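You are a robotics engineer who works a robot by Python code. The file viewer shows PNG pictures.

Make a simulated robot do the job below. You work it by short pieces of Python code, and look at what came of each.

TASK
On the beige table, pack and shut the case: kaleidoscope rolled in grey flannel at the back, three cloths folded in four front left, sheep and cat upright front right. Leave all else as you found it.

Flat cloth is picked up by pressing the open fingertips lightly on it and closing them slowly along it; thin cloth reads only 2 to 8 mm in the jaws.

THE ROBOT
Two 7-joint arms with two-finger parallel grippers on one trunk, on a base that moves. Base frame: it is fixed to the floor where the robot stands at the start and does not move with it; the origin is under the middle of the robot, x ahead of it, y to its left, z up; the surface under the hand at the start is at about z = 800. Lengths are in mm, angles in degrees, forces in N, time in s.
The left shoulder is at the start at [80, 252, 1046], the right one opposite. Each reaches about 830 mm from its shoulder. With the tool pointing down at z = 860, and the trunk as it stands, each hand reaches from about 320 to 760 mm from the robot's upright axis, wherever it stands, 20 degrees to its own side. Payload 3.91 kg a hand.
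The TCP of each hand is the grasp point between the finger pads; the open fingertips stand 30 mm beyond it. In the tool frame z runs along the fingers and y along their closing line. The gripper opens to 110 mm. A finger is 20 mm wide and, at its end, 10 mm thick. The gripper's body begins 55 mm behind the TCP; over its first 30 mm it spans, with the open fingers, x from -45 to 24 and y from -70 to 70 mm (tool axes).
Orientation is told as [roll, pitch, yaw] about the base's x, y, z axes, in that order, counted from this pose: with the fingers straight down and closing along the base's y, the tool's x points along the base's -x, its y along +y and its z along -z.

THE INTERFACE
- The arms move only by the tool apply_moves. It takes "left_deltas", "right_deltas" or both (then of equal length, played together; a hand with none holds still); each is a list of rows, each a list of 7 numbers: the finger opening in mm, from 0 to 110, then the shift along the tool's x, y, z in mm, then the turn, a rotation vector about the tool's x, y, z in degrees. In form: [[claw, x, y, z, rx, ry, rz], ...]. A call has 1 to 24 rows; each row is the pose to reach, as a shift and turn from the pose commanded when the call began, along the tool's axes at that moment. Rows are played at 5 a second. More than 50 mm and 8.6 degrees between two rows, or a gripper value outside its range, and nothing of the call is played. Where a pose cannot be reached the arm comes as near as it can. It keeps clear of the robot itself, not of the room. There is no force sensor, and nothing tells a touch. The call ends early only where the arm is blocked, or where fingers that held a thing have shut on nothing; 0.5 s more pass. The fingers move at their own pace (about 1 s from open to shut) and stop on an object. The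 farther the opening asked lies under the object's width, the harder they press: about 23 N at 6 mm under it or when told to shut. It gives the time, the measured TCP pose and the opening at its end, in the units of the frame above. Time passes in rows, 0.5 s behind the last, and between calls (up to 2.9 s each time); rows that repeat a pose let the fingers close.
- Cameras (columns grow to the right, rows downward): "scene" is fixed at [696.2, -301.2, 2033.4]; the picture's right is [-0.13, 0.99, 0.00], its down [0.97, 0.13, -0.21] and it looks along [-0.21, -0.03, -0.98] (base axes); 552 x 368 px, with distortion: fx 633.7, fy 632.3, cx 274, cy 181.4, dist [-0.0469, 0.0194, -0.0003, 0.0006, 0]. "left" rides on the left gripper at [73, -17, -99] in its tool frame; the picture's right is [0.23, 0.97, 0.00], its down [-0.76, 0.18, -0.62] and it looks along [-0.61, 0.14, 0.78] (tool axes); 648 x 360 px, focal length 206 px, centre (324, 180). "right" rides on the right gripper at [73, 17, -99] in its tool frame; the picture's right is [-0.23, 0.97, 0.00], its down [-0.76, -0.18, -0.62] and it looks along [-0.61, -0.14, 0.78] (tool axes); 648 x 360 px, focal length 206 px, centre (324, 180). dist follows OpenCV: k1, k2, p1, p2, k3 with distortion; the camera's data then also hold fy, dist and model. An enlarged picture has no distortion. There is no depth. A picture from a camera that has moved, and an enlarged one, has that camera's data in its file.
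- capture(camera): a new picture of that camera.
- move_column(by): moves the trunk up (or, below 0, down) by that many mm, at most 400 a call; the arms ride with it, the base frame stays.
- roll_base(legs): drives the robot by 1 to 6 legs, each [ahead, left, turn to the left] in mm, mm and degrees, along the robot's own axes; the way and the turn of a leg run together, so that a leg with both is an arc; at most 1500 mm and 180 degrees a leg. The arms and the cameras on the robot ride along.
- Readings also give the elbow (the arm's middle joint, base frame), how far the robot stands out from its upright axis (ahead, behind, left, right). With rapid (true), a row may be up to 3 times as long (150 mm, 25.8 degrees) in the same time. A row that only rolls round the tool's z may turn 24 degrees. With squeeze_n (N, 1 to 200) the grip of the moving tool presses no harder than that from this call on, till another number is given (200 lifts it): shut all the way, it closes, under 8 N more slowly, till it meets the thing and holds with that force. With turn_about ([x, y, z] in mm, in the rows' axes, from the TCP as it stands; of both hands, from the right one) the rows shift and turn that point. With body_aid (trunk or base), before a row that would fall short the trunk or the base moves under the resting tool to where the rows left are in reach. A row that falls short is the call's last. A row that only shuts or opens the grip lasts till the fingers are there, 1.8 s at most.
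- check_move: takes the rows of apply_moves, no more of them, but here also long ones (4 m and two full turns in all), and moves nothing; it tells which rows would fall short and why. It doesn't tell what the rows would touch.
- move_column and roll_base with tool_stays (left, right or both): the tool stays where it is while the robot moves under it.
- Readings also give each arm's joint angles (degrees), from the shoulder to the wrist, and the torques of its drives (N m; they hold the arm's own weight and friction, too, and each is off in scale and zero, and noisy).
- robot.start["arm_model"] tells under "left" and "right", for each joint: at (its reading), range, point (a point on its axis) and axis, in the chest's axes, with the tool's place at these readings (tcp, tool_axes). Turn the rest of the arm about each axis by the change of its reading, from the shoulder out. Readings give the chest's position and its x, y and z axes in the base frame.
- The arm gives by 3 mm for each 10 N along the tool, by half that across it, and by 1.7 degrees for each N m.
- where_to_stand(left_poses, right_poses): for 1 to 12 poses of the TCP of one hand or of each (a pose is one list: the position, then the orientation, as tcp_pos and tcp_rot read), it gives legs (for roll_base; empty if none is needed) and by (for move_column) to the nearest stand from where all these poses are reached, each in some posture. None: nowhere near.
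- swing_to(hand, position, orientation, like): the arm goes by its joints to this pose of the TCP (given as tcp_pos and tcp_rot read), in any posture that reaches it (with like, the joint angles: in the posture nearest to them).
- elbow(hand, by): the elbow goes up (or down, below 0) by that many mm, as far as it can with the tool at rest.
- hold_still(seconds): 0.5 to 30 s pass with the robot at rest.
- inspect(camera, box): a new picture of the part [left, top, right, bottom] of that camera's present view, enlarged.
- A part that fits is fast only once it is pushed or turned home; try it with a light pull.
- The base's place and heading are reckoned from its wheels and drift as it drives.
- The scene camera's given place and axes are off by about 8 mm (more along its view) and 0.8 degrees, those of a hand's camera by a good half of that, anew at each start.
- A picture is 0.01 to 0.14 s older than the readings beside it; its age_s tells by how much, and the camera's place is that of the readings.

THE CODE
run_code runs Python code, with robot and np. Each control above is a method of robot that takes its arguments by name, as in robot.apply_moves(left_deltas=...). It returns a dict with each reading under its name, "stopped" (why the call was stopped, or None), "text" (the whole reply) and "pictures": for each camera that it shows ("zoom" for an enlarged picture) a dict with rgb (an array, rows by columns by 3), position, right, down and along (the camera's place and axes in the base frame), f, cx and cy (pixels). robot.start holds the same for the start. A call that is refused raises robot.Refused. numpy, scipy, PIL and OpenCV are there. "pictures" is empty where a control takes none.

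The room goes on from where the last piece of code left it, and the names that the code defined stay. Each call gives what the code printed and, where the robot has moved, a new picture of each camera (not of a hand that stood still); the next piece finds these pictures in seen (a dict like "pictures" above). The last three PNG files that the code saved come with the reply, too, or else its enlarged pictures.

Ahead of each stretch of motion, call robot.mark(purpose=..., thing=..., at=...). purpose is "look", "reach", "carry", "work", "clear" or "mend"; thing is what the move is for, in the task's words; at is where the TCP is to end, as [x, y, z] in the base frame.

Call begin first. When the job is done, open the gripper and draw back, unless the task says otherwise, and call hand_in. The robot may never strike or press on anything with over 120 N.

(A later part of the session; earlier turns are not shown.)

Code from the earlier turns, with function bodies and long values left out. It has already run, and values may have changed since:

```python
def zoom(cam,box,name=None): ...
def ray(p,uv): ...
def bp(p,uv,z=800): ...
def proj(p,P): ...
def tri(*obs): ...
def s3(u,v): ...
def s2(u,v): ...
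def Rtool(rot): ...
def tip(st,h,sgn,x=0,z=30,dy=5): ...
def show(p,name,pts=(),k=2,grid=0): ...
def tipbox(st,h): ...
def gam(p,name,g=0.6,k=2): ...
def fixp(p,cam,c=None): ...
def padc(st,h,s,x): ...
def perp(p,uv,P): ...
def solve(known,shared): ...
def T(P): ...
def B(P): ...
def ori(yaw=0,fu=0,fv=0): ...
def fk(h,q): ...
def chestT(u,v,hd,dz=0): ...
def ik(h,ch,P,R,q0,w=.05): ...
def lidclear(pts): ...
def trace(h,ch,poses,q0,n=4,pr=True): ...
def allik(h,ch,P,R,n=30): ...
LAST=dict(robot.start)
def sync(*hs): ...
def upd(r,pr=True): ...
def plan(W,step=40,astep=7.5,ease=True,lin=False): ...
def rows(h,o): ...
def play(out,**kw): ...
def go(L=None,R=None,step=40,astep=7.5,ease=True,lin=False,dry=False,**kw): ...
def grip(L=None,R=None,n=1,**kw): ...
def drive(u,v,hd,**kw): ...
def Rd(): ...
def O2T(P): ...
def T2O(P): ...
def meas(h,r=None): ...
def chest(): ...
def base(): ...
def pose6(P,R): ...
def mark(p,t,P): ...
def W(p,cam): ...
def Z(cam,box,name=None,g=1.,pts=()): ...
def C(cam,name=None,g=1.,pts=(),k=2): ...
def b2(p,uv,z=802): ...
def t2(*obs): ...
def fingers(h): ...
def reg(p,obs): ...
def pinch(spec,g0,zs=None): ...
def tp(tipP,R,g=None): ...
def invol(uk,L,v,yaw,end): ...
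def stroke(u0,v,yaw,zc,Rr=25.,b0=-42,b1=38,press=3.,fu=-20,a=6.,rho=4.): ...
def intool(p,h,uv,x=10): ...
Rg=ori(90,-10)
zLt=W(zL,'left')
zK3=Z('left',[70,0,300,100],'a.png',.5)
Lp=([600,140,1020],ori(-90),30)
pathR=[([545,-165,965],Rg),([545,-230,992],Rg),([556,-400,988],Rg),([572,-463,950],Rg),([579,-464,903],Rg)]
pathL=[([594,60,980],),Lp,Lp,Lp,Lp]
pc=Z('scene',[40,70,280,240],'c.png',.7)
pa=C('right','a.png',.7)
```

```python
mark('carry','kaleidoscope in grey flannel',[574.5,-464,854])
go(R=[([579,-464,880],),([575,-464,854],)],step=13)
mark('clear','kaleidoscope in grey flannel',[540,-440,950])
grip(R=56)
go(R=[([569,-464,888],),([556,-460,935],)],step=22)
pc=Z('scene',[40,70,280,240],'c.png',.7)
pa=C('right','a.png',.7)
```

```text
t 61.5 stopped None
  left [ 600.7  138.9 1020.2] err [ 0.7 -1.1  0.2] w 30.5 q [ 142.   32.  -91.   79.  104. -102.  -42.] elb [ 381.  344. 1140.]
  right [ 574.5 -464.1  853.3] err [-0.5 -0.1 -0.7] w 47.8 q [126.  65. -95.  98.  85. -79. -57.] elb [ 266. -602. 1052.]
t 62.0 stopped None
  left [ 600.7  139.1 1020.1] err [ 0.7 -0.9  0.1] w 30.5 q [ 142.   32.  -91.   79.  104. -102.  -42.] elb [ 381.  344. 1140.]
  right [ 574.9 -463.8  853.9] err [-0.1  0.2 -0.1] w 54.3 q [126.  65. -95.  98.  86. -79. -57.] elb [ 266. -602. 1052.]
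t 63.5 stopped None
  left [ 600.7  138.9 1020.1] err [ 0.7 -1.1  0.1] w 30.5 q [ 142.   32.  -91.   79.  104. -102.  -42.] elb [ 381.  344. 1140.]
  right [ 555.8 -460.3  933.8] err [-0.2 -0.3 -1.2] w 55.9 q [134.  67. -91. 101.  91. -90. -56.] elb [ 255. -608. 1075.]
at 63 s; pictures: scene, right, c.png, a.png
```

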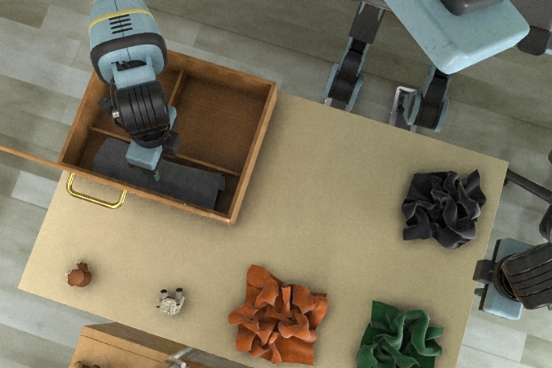

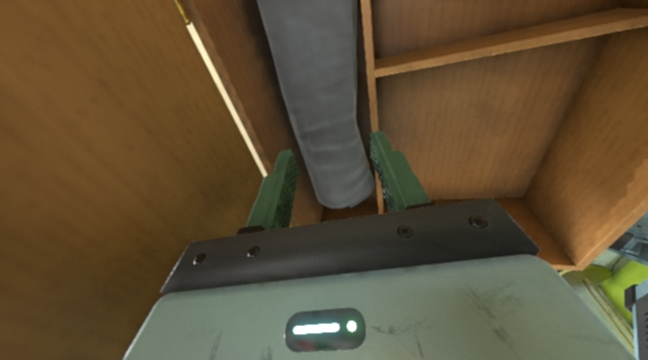

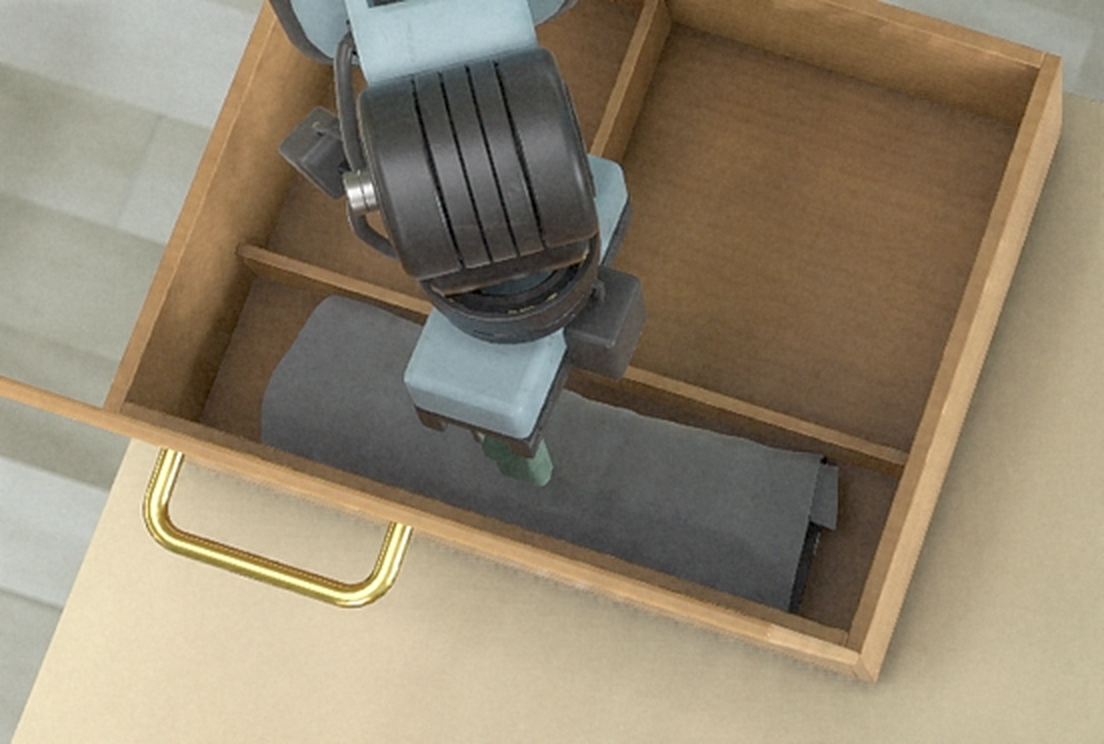

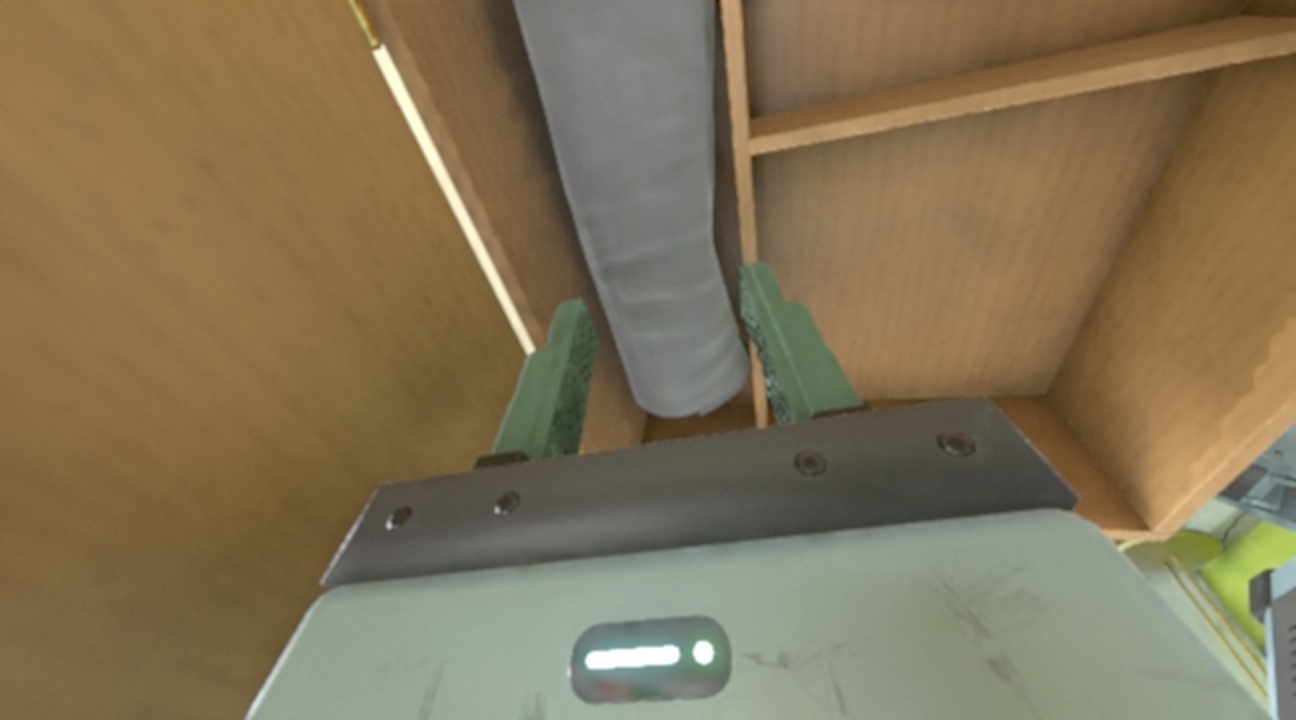

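```python
kS=Z('scene',[390,160,500,255],'a.png',.5)
kL=Z('left',[120,15,300,160],'b.png',.5)
gL=Z('left',[335,80,485,195],'c.png',.7)
```

```text
at 63 s; pictures: a.png, b.png, c.png
```

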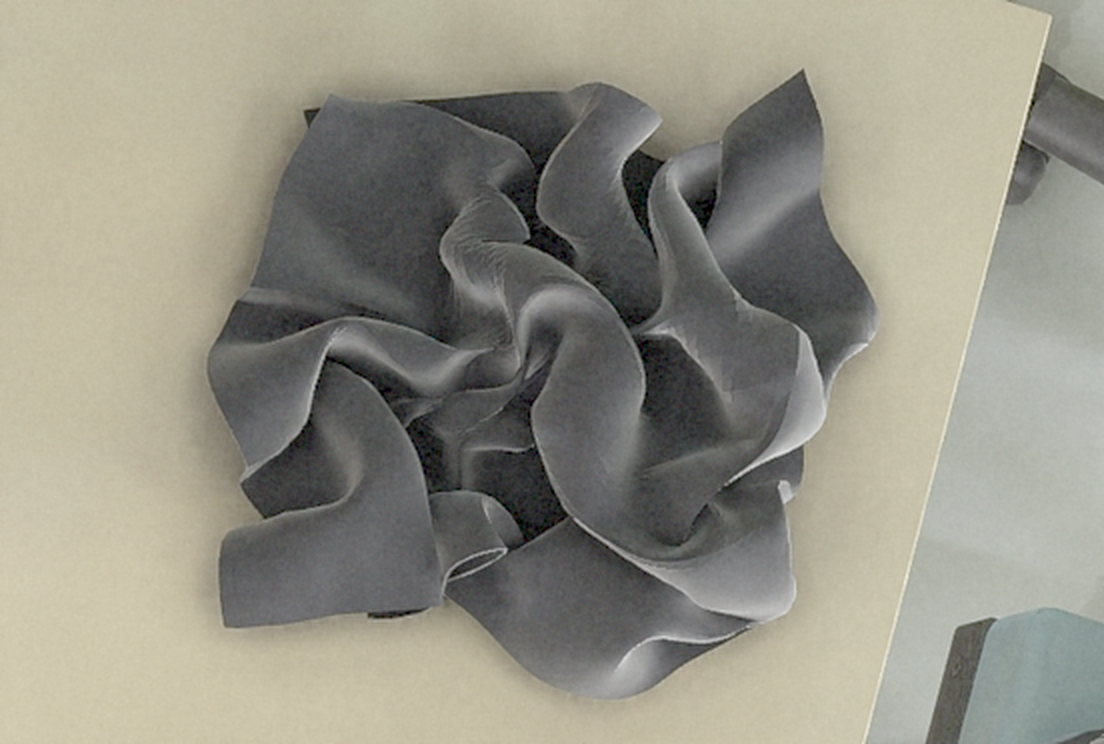

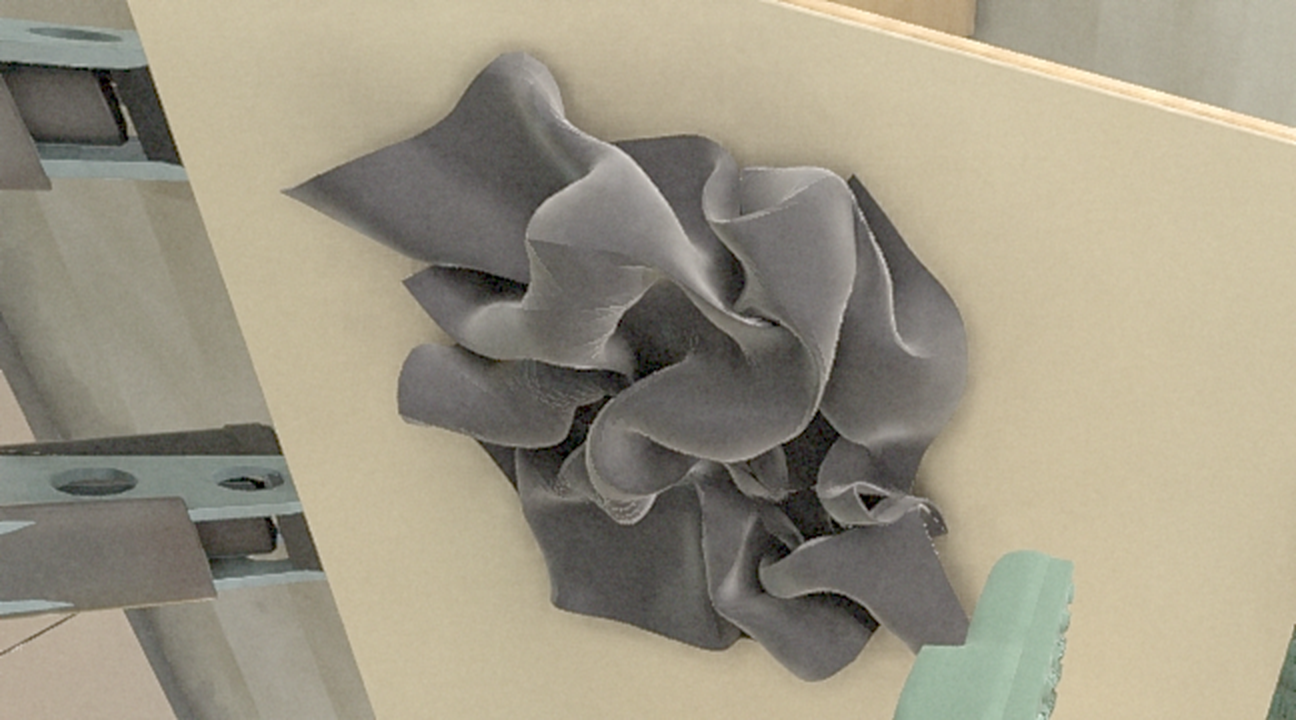

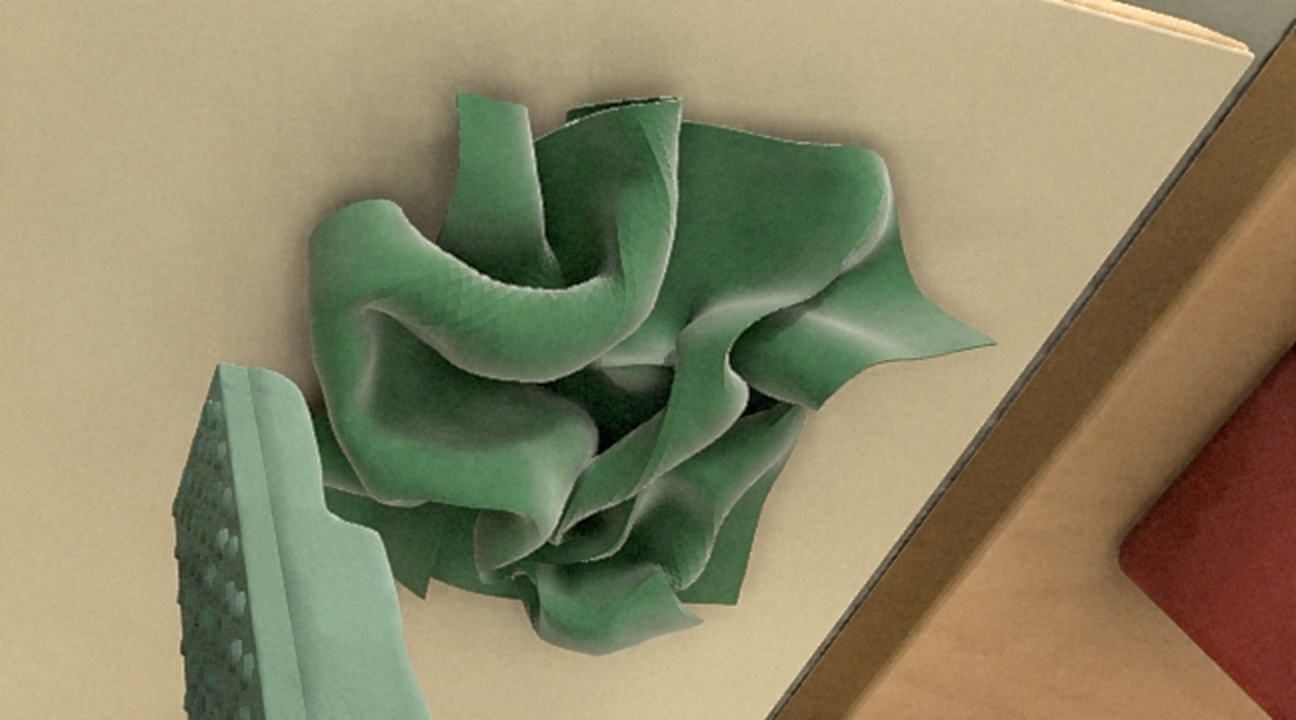

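```python
print('FR',t2((kS,(222,626)),(zK3,(1186,362))),'far edge',b2(kS,(330,617),812),t2((kS,(440,604)),(zLt,(556,340))),'curl',b2(kS,(228,533),812),b2(kS,(330,505),818),'under',b2(kS,(368,617),803))
print('FL',b2(kL,(853,176),803),'NL',t2((kS,(803,69)),(kL,(283,191))))
Pp=np.array([534,38,831.5]); Rp=ori(5)
pathR=[([530,-380,960],ori(80,-8),40),([510,-200,945],ori(50),26),([525,0,895],ori(10),26),(Pp+[0,0,28],Rp,26)]
trace('right',chest(),[p[:2] for p in pathR],LAST['right_joint angles'])
go(R=pathR,dry=True);
```

```text
FR (array([548.9,  23.7, 809.9]), [0.5, 0.5]) far edge [538.3  48.3 812. ] (array([528.2,  72.2, 820.4]), [0.6, 0.6]) curl [525.9  18.4 812. ] [512.4  39.6 818. ] under [533.8  58.9 803. ]
FL [502.4 153.1 803. ] NL (array([370.3, 121.8, 825.8]), [0.6, 0.6])
right [ 530 -380  960] err 0.0 [138.  61. -90. 109.  95. -94. -32.] elb [ 283. -589. 1092.] lid 141
right [ 510 -200  945] err 0.0 [137.  35. -92. 106. 102. -93.  21.] elb [ 382. -480. 1113.] lid 170
right [525   0 895] err 0.0 [133.   2. -96.  80. 101. -86.  67.] elb [ 429. -293. 1099.] lid 196
right [534.  38. 860.] err 0.0 [130.  -6. -98.  70.  99. -84.  70.] elb [ 426. -250. 1077.] lid 214
15 rows; every row is in reach
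at 63 s; pictures: scene
```

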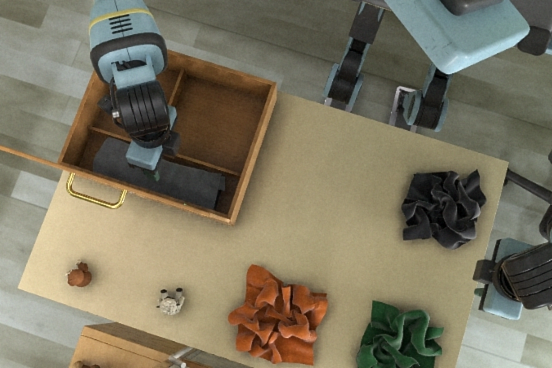

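```python
Pp=np.array([535.4,37.4,831.5]); Rp=ori(23)
pathR=[([530,-380,960],ori(82,-8),40),([510,-200,945],ori(58),26),([525,0,895],ori(28),26),(Pp+[0,0,30],Rp,26)]
mark('reach','black cloth',Pp)
go(R=pathR,step=45)
pa=Z('right',[200,40,450,230],'a.png',.55,pts=[Pp+Rp@np.array([x,y,0])+[0,0,-22] for x in(-10,10) for y in(-13,13)])
```

```text
t 66.7 stopped None
  left [ 600.7  138.8 1020.2] err [ 0.7 -1.2  0.2] w 30.5 q [ 142.   32.  -91.   79.  104. -102.  -42.] elb [ 381.  344. 1140.]
  right [534.9  37.7 861.4] err [-0.5  0.3 -0.1] w 25.9 q [130.  -6. -98.  70.  99. -84.  52.] elb [ 426. -249. 1079.]
at 67 s; pictures: scene, right, a.png
```

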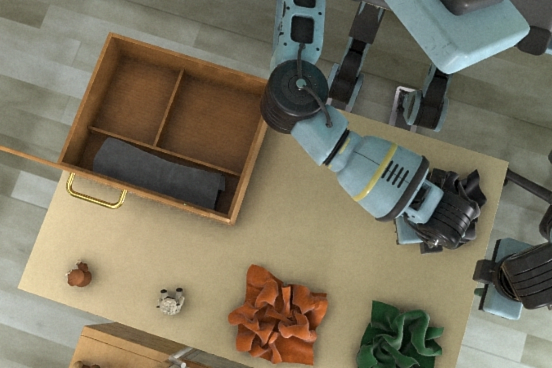

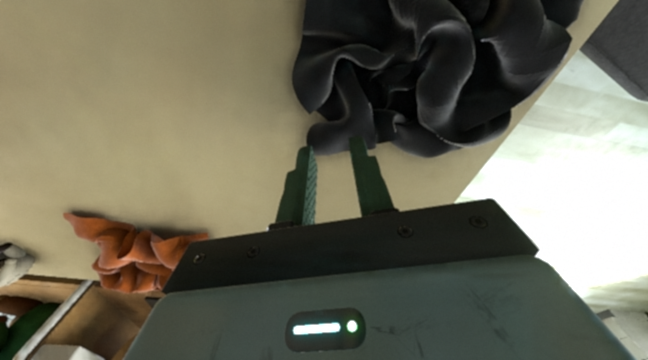

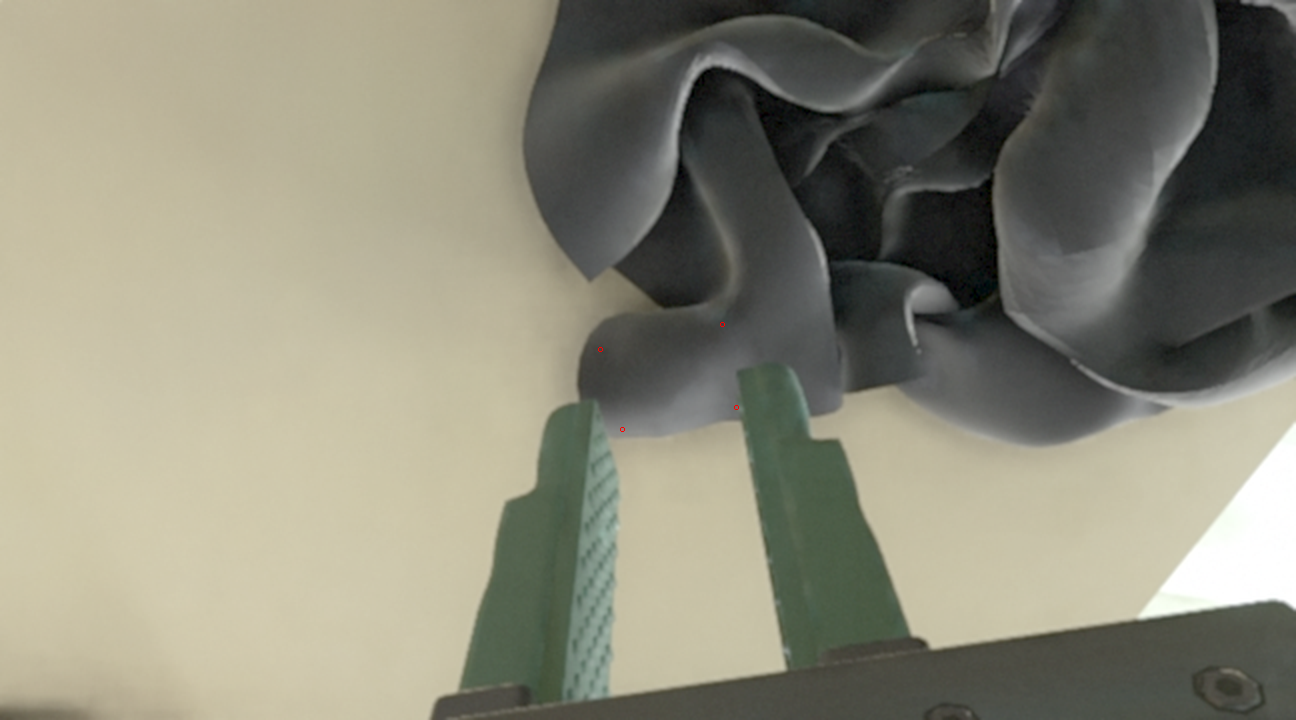

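```python
Pp=np.array([537.5,38.5,831.])
go(R=[(Pp+[0,0,6],),(Pp,)],step=[16,6])
pinch({'right':Rp[:,1]*11},26)
pa=Z('right',[200,40,450,230],'a.png',.55)
```

```text
t 67.8 stopped None
  left [ 600.1  138.9 1020.5] err [ 0.1 -1.1  0.5] w 30.5 q [ 142.   32.  -91.   79.  104. -102.  -42.] elb [ 381.  344. 1140.]
  right [537.4  38.8 835. ] err [-0.1  0.3  4. ] w 25.9 q [127.  -6. -99.  69.  97. -82.  51.] elb [ 427. -247. 1062.]
t 68.9 stopped None
  left [ 600.1  138.8 1020.9] err [ 0.1 -1.2  0.9] w 30.5 q [ 142.   32.  -91.   79.  104. -102.  -42.] elb [ 381.  343. 1140.]
  right [533.3  48.4 835.2] err [ 0.1 -0.2  4.2] w 1.9 q [ 128.   -8. -100.   67.   98.  -82.   52.] elb [ 424. -238. 1065.]
at 69 s; pictures: scene, right, a.png
```

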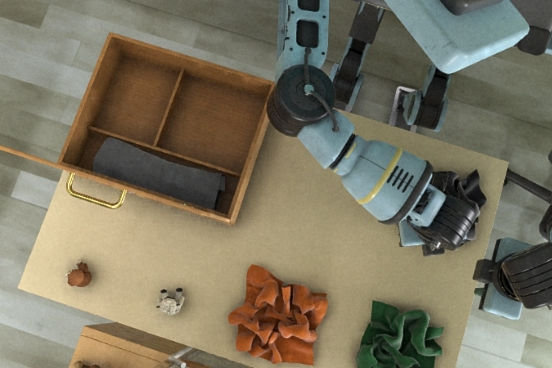

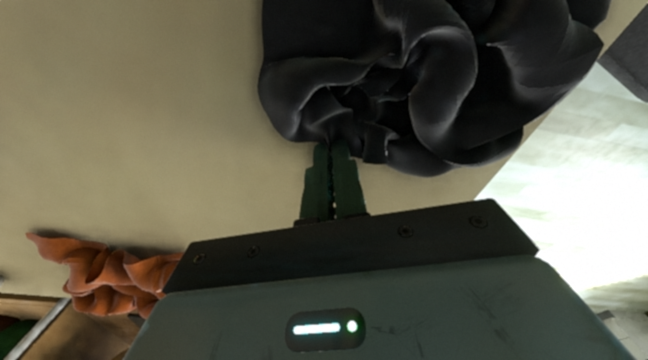

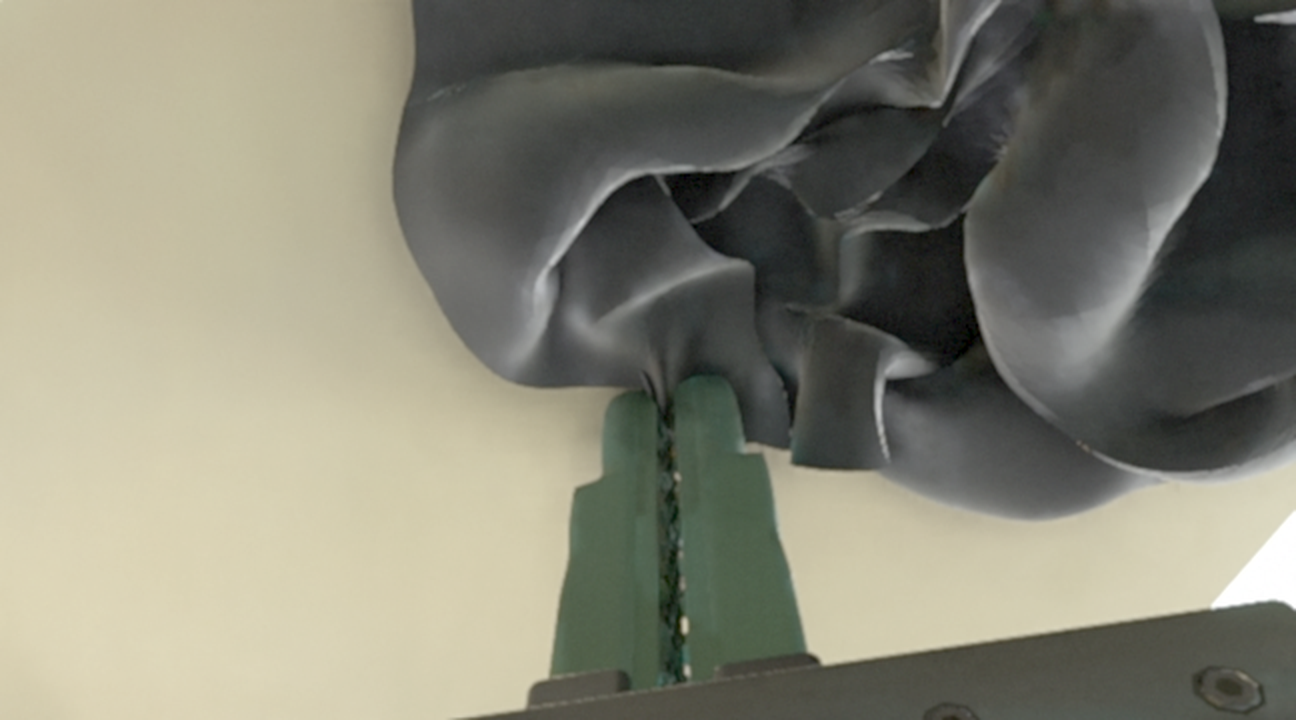

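```python
mark('work','black cloth',[580,-205,880])
go(R=[([540,35,880],),([560,-60,960],ori(15)),([580,-205,880],ori(5))],step=30)
kS=Z('scene',[250,110,520,300],'a.png',.55)
kL=Z('left',[100,15,400,210],'b.png',.55)
```

```text
t 71.9 stopped None
  left [ 600.5  139.1 1020.5] err [ 0.5 -0.9  0.5] w 30.5 q [ 142.   32.  -91.   79.  104. -102.  -42.] elb [ 381.  344. 1140.]
  right [ 579.3 -205.2  879.7] err [-0.7 -0.2 -0.3] w 1.9 q [132.  30. -99.  91.  98. -85.  54.] elb [ 399. -455. 1089.]
at 72 s; pictures: scene, right, a.png, b.png
```

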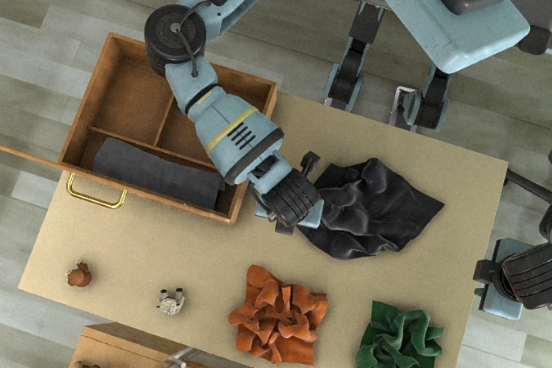

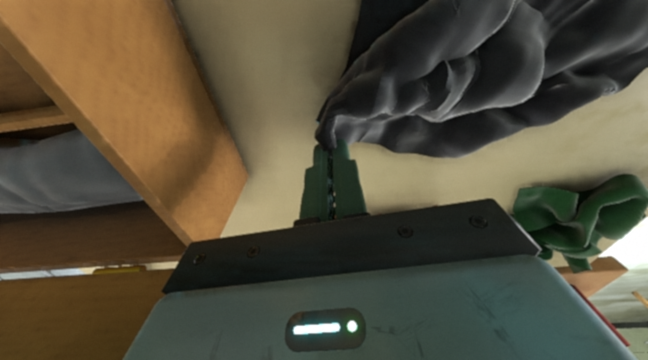

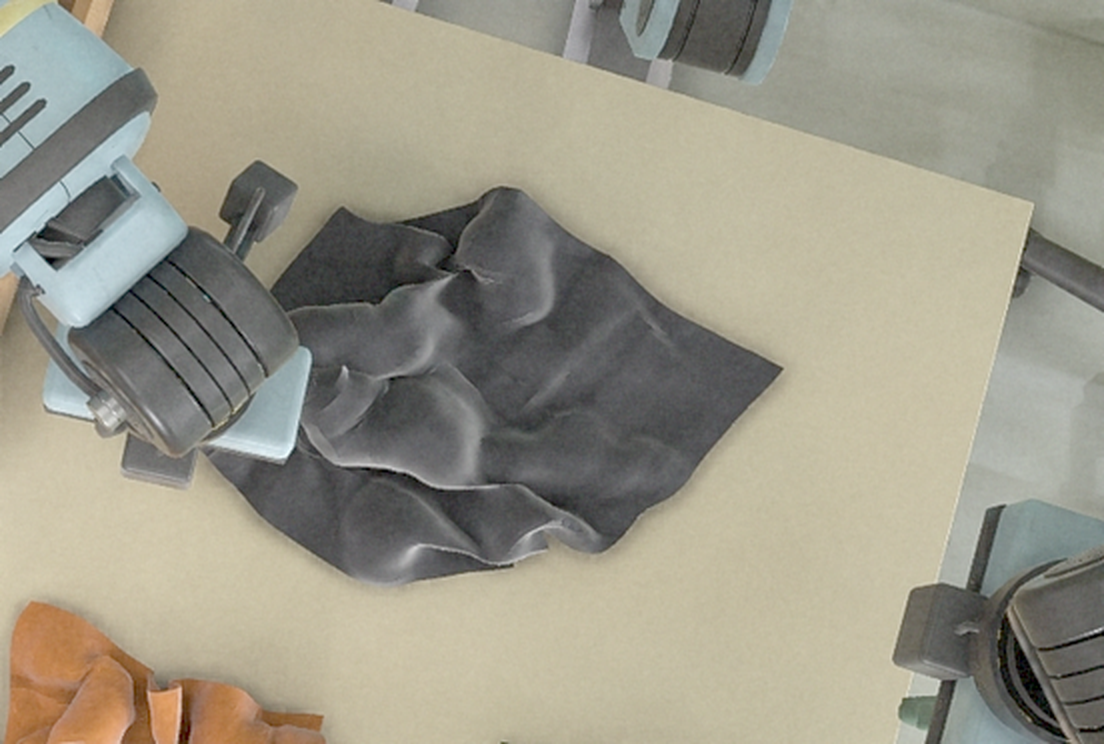

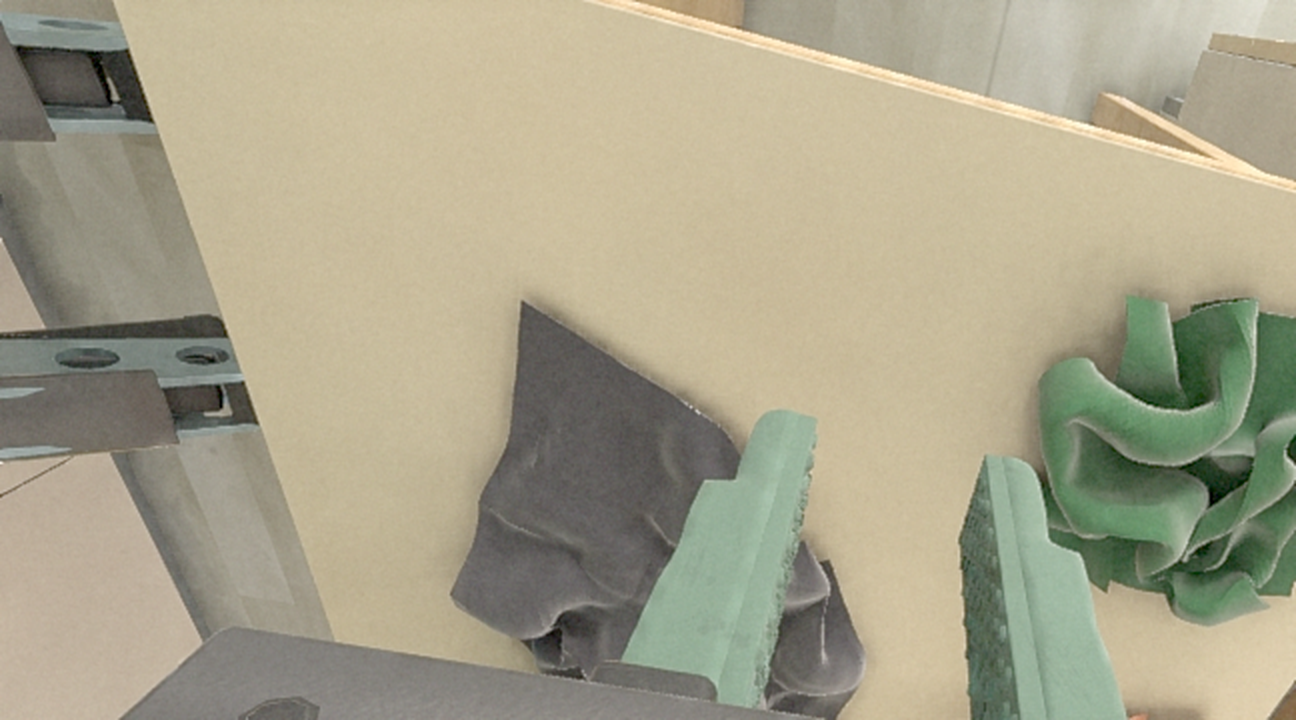

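```python
kS1=Z('scene',[335,215,425,275],'a.png',.5)
kS2=Z('scene',[310,145,400,205],'b.png',.5)
kR=Z('right',[300,0,648,180],'c.png',.55)
print('NL',b2(kS,(783,368),803),'FL',b2(kS,(512,568),803),'NRfold',b2(kS,(342,207),808))
```

```text
NL [453.  84. 803.] FL [592.6 -18.  803. ] NRfold [ 443.7 -153.   808. ]
at 72 s; pictures: a.png, b.png, c.png
```

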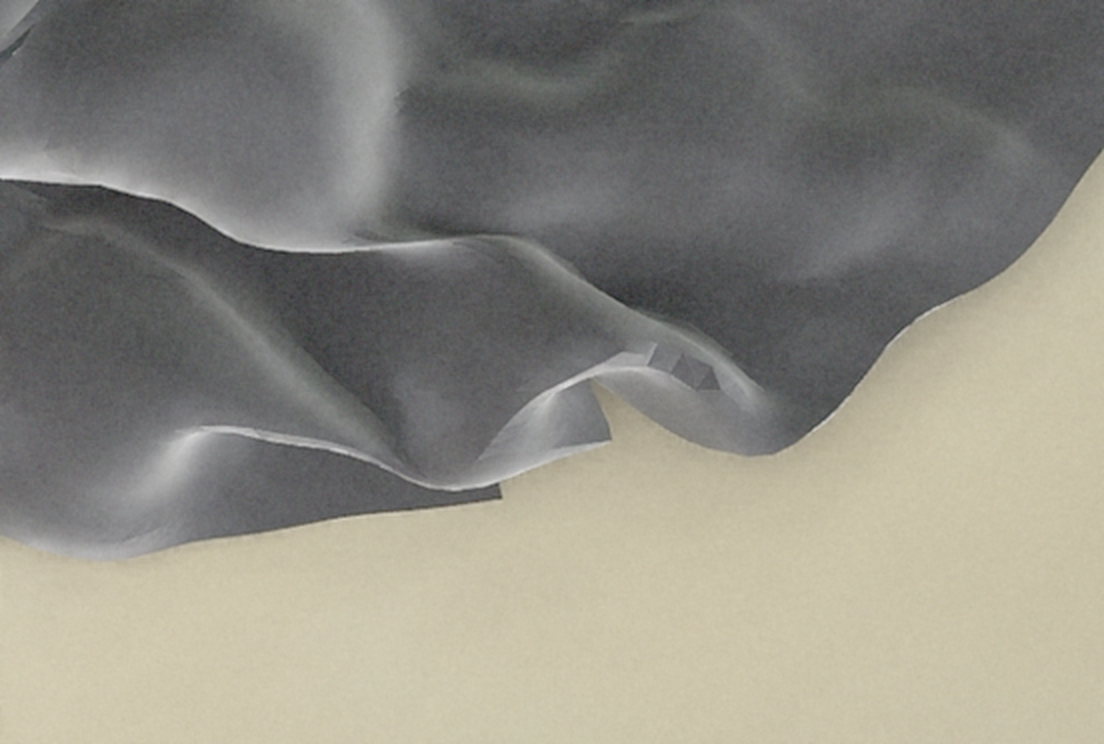

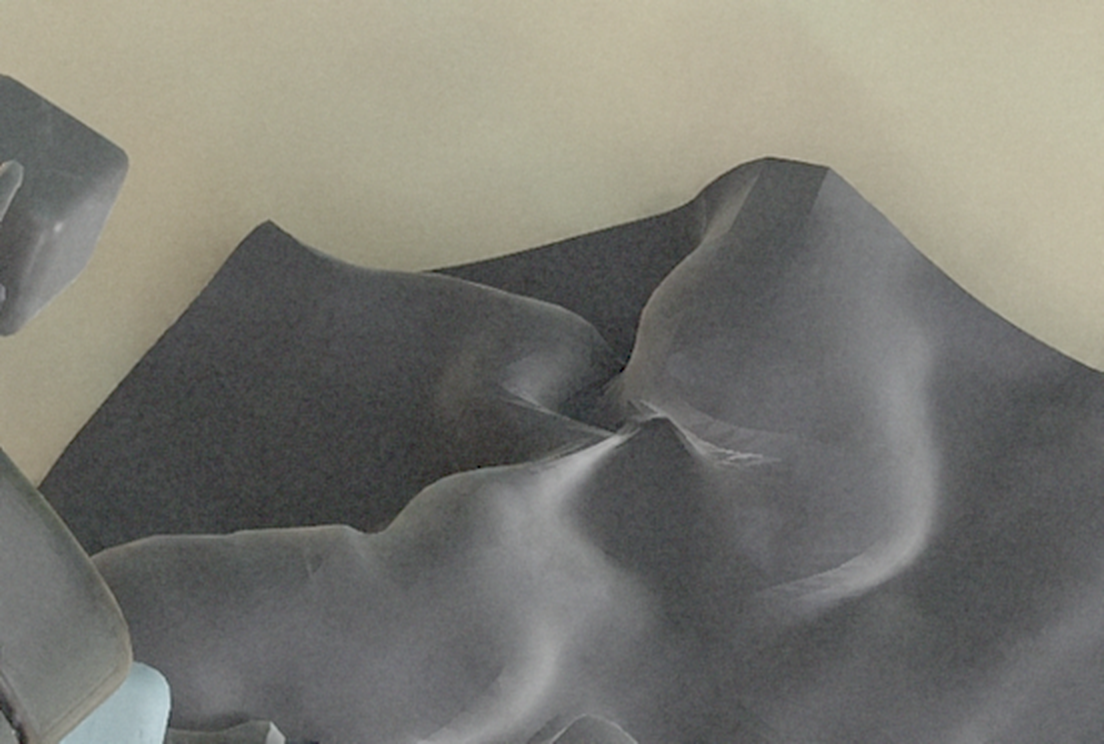

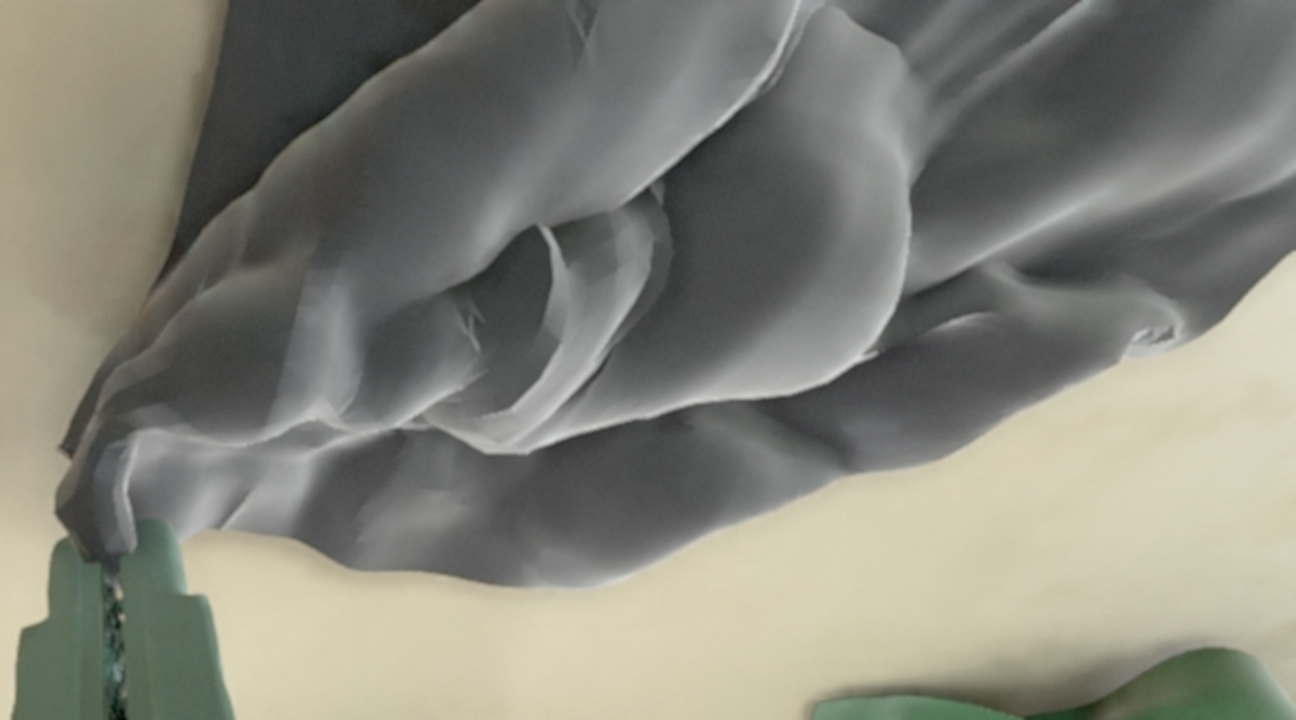

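```python
E=[b2(kS1,uv,802) for uv in [(500,498),(350,518),(190,542)]]; print(E,[b2(kS1,uv,815) for uv in [(440,490),(380,462),(300,442),(200,430)]])
e=(E[0]-E[2]); e/=np.linalg.norm(e); psi=np.degrees(np.arctan2(-e[0],e[1])); print(psi)
n=np.array([-e[1],e[0],0]) # inward
Pp=E[0]-e*38+n*0; Pp[2]=832; print(Pp)
Rp=ori(psi-180)
pathL=[([610,30,930],ori(-130),26),(Pp+[4,0,35],Rp,26)]
trace('left',chest(),[p[:2] for p in pathL],LAST['left_joint angles'])
mark('reach','black cloth',Pp)
go(L=pathL,step=40)
def foot(P,R,g,z=802): return [np.r_[(P+R@np.array([x,y,0]))[:2],z] for x in(-10,10) for y in(-g/2-9,-g/2,g/2,g/2+9)]
pb=Z('left',[200,40,450,230],'b.png',.55,pts=foot(Pp,Rp,26))
```

```text
[array([592.1, -17.1, 802. ]), array([602.5, -38.8, 802. ]), array([614.1, -61.9, 802. ])] [array([595.4, -28. , 815. ]), array([594.1, -38.3, 815. ]), array([595. , -51.1, 815. ]), array([598.1, -66.6, 815. ])]
26.147803105731082
[608.8 -51.2 832. ]
left [610  30 930] err 0.0 [132.  19. -92.  76.  98. -93. -73.] elb [ 419.  271. 1098.] lid 327
left [613. -51. 867.] err 0.0 [127.   7. -94.  67.  94. -88. -94.] elb [ 433.  199. 1064.] lid 245
t 74.4 stopped None
  left [612.8 -52.1 866.4] err [-0.1 -0.9 -0.6] w 26.5 q [127.   6. -94.  66.  94. -88. -94.] elb [ 433.  199. 1063.]
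  right [ 579.3 -204.8  879.9] err [-0.7  0.2 -0.1] w 1.9 q [ 134.   30. -100.   91.   99.  -84.   54.] elb [ 399. -454. 1094.]
at 74 s; pictures: scene, left, b.png
```

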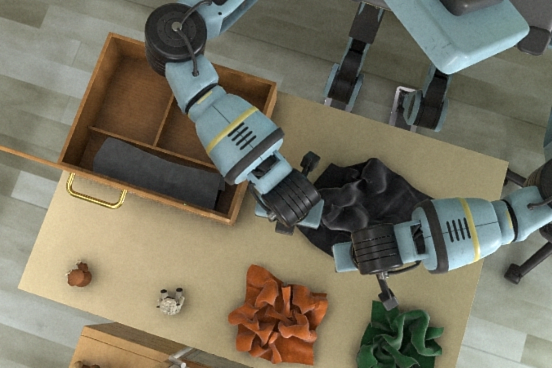

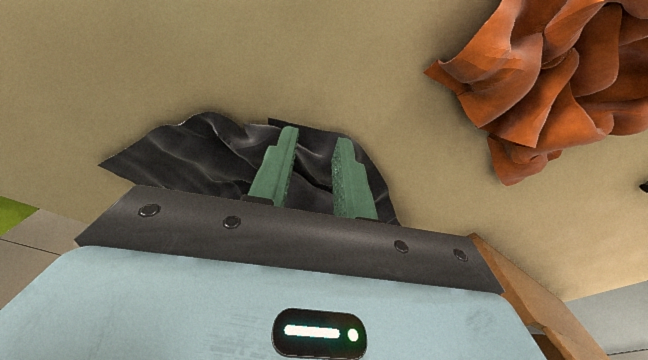

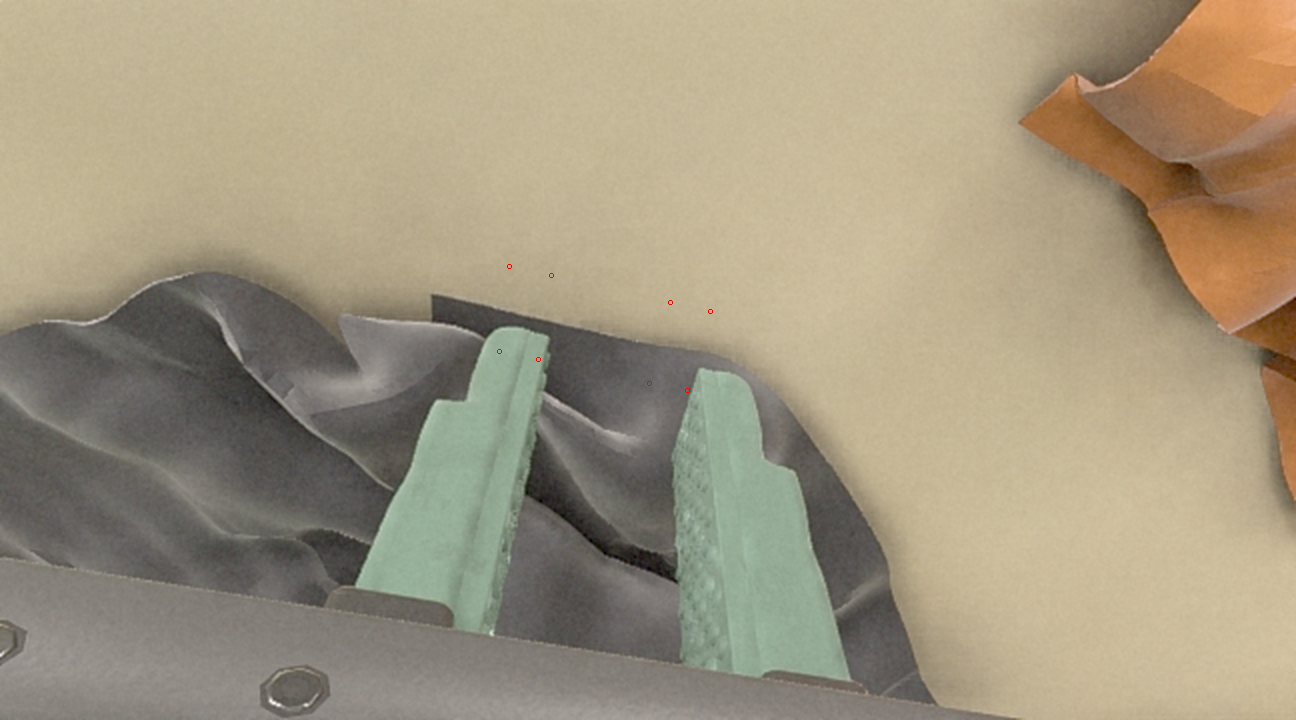

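```python
print('lip',t2((pb,(343,315)),(kS1,(610,440))),'corner in hand view',b2(pb,(432,294),802),b2(pb,(640,343),802))
c0=b2(pb,(432,294),802); Pp=c0-e*37+n*0.5; Pp[2]=830.5
go(L=[(Pp-n*5+[0,0,8],),(Pp+[0,0,4],),(Pp,)],step=[16,6,5])
pinch({'left':-e*6},26)
pb=Z('left',[200,40,450,230],'b.png',.55)
```

```text
lip (array([578.6,  -4.2, 806.9]), [0.5, 0.5]) corner in hand view [592.4 -17.3 802. ] [612.  -59.3 802. ]
t 75.6 stopped None
  left [608.3 -51.7 833.9] err [ 0.  -1.   3.4] w 26.5 q [124.   7. -95.  68.  92. -86. -93.] elb [ 434.  201. 1045.]
  right [ 579.3 -205.   880. ] err [-0.7  0.   0. ] w 1.9 q [ 134.   30. -100.   91.   99.  -84.   54.] elb [ 399. -454. 1094.]
t 76.6 stopped None
  left [610.1 -56.5 834.1] err [-0.8 -0.4  3.6] w 1.9 q [124.   6. -94.  67.  92. -86. -93.] elb [ 434.  195. 1044.]
  right [ 578.9 -204.7  880. ] err [-1.1  0.3  0. ] w 1.9 q [ 134.   30. -100.   91.   99.  -84.   54.] elb [ 399. -454. 1094.]
at 77 s; pictures: scene, left, b.png
```

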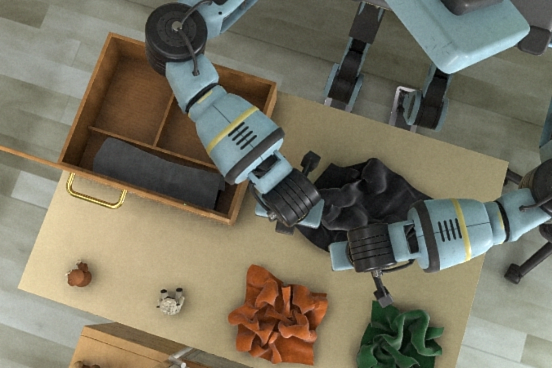

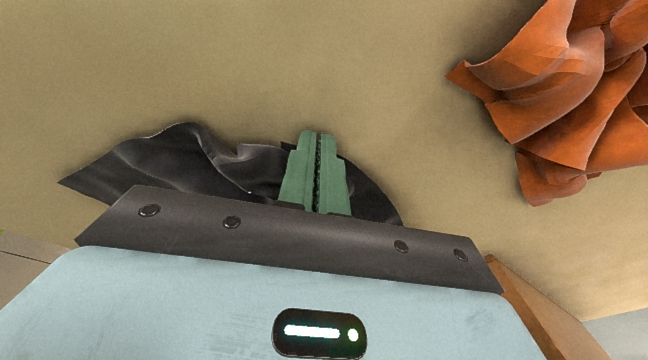

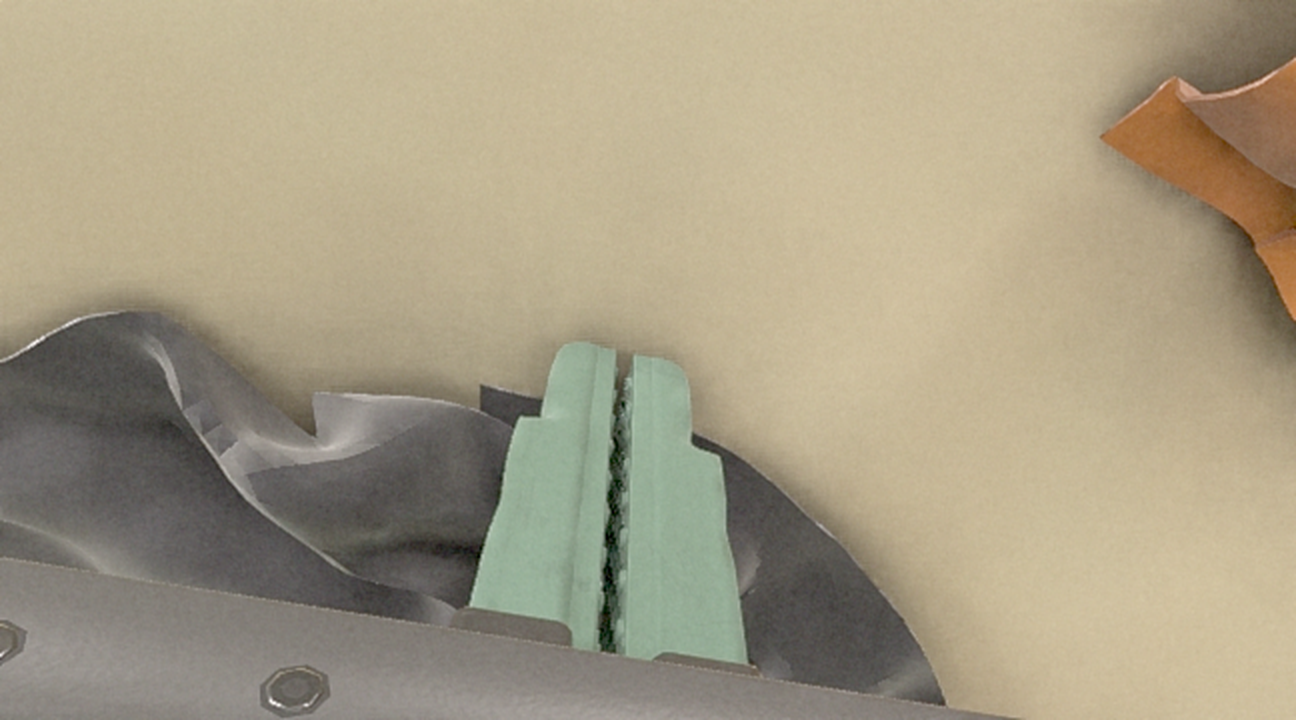

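```python
pathL=[([595,-40,900],ori(-165)),([510,-10,1020],ori(-178,-8)),([420,15,1085],ori(-180,-12))]
pathR=[([572,-195,905],ori(3)),([510,-168,1020],ori(0,-8)),([420,-148,1085],ori(0,-12))]
trace('left',chest(),pathL,LAST['left_joint angles']);trace('right',chest(),pathR,LAST['right_joint angles'])
go(L=pathL,R=pathR,dry=True);
```

```text
left [595 -40 900] err 0.0 [ 129.   10.  -91.   73.   96.  -92. -102.] elb [ 430.  220. 1079.] lid 260
left [ 510  -10 1020] err 0.0 [141.  21. -84.  99. 101. -98. -99.] elb [ 404.  282. 1147.] lid 331
left [ 420   15 1085] err 0.0 [ 150.   26.  -76.  114.  110. -103.  -89.] elb [ 374.  313. 1190.] lid 414
right [ 572 -195  905] err 0.0 [136.  29. -99.  91. 101. -87.  58.] elb [ 398. -450. 1107.] lid 120
right [ 510 -168 1020] err 0.0 [149.  30. -93. 104. 106. -92.  74.] elb [ 374. -454. 1174.] lid 209
right [ 420 -148 1085] err 0.0 [159.  29. -86. 115. 115. -95.  87.] elb [ 346. -451. 1224.] lid 299
10 rows; every row is in reach
at 77 s; pictures: scene
```

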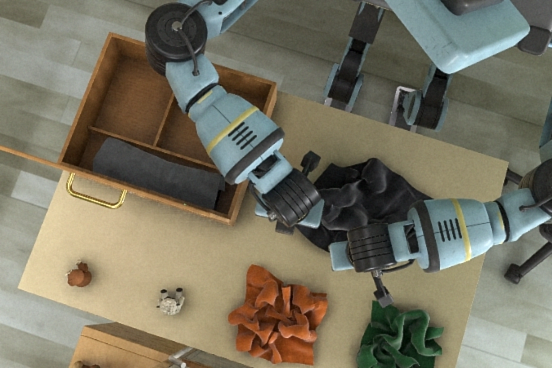

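```python
mark('work','black cloth',[420,-148,1085])
go(L=pathL,R=pathR,step=35)
kS=Z('scene',[270,60,500,260],'a.png',.55)
pb=C('left','b.png',.55);pa=C('right','c.png',.55)
```

```text
t 79.3 stopped None
  left [ 421.8   13.9 1084.2] err [ 1.8 -1.1 -0.8] w 1.9 q [ 150.   26.  -77.  113.  111. -102.  -89.] elb [ 373.  313. 1192.]
  right [ 420.  -148.1 1085. ] err [ 0.  -0.1 -0. ] w 1.9 q [158.  30. -86. 115. 115. -96.  87.] elb [ 348. -451. 1221.]
at 80 s; pictures: scene, right, left, a.png, b.png, c.png
```

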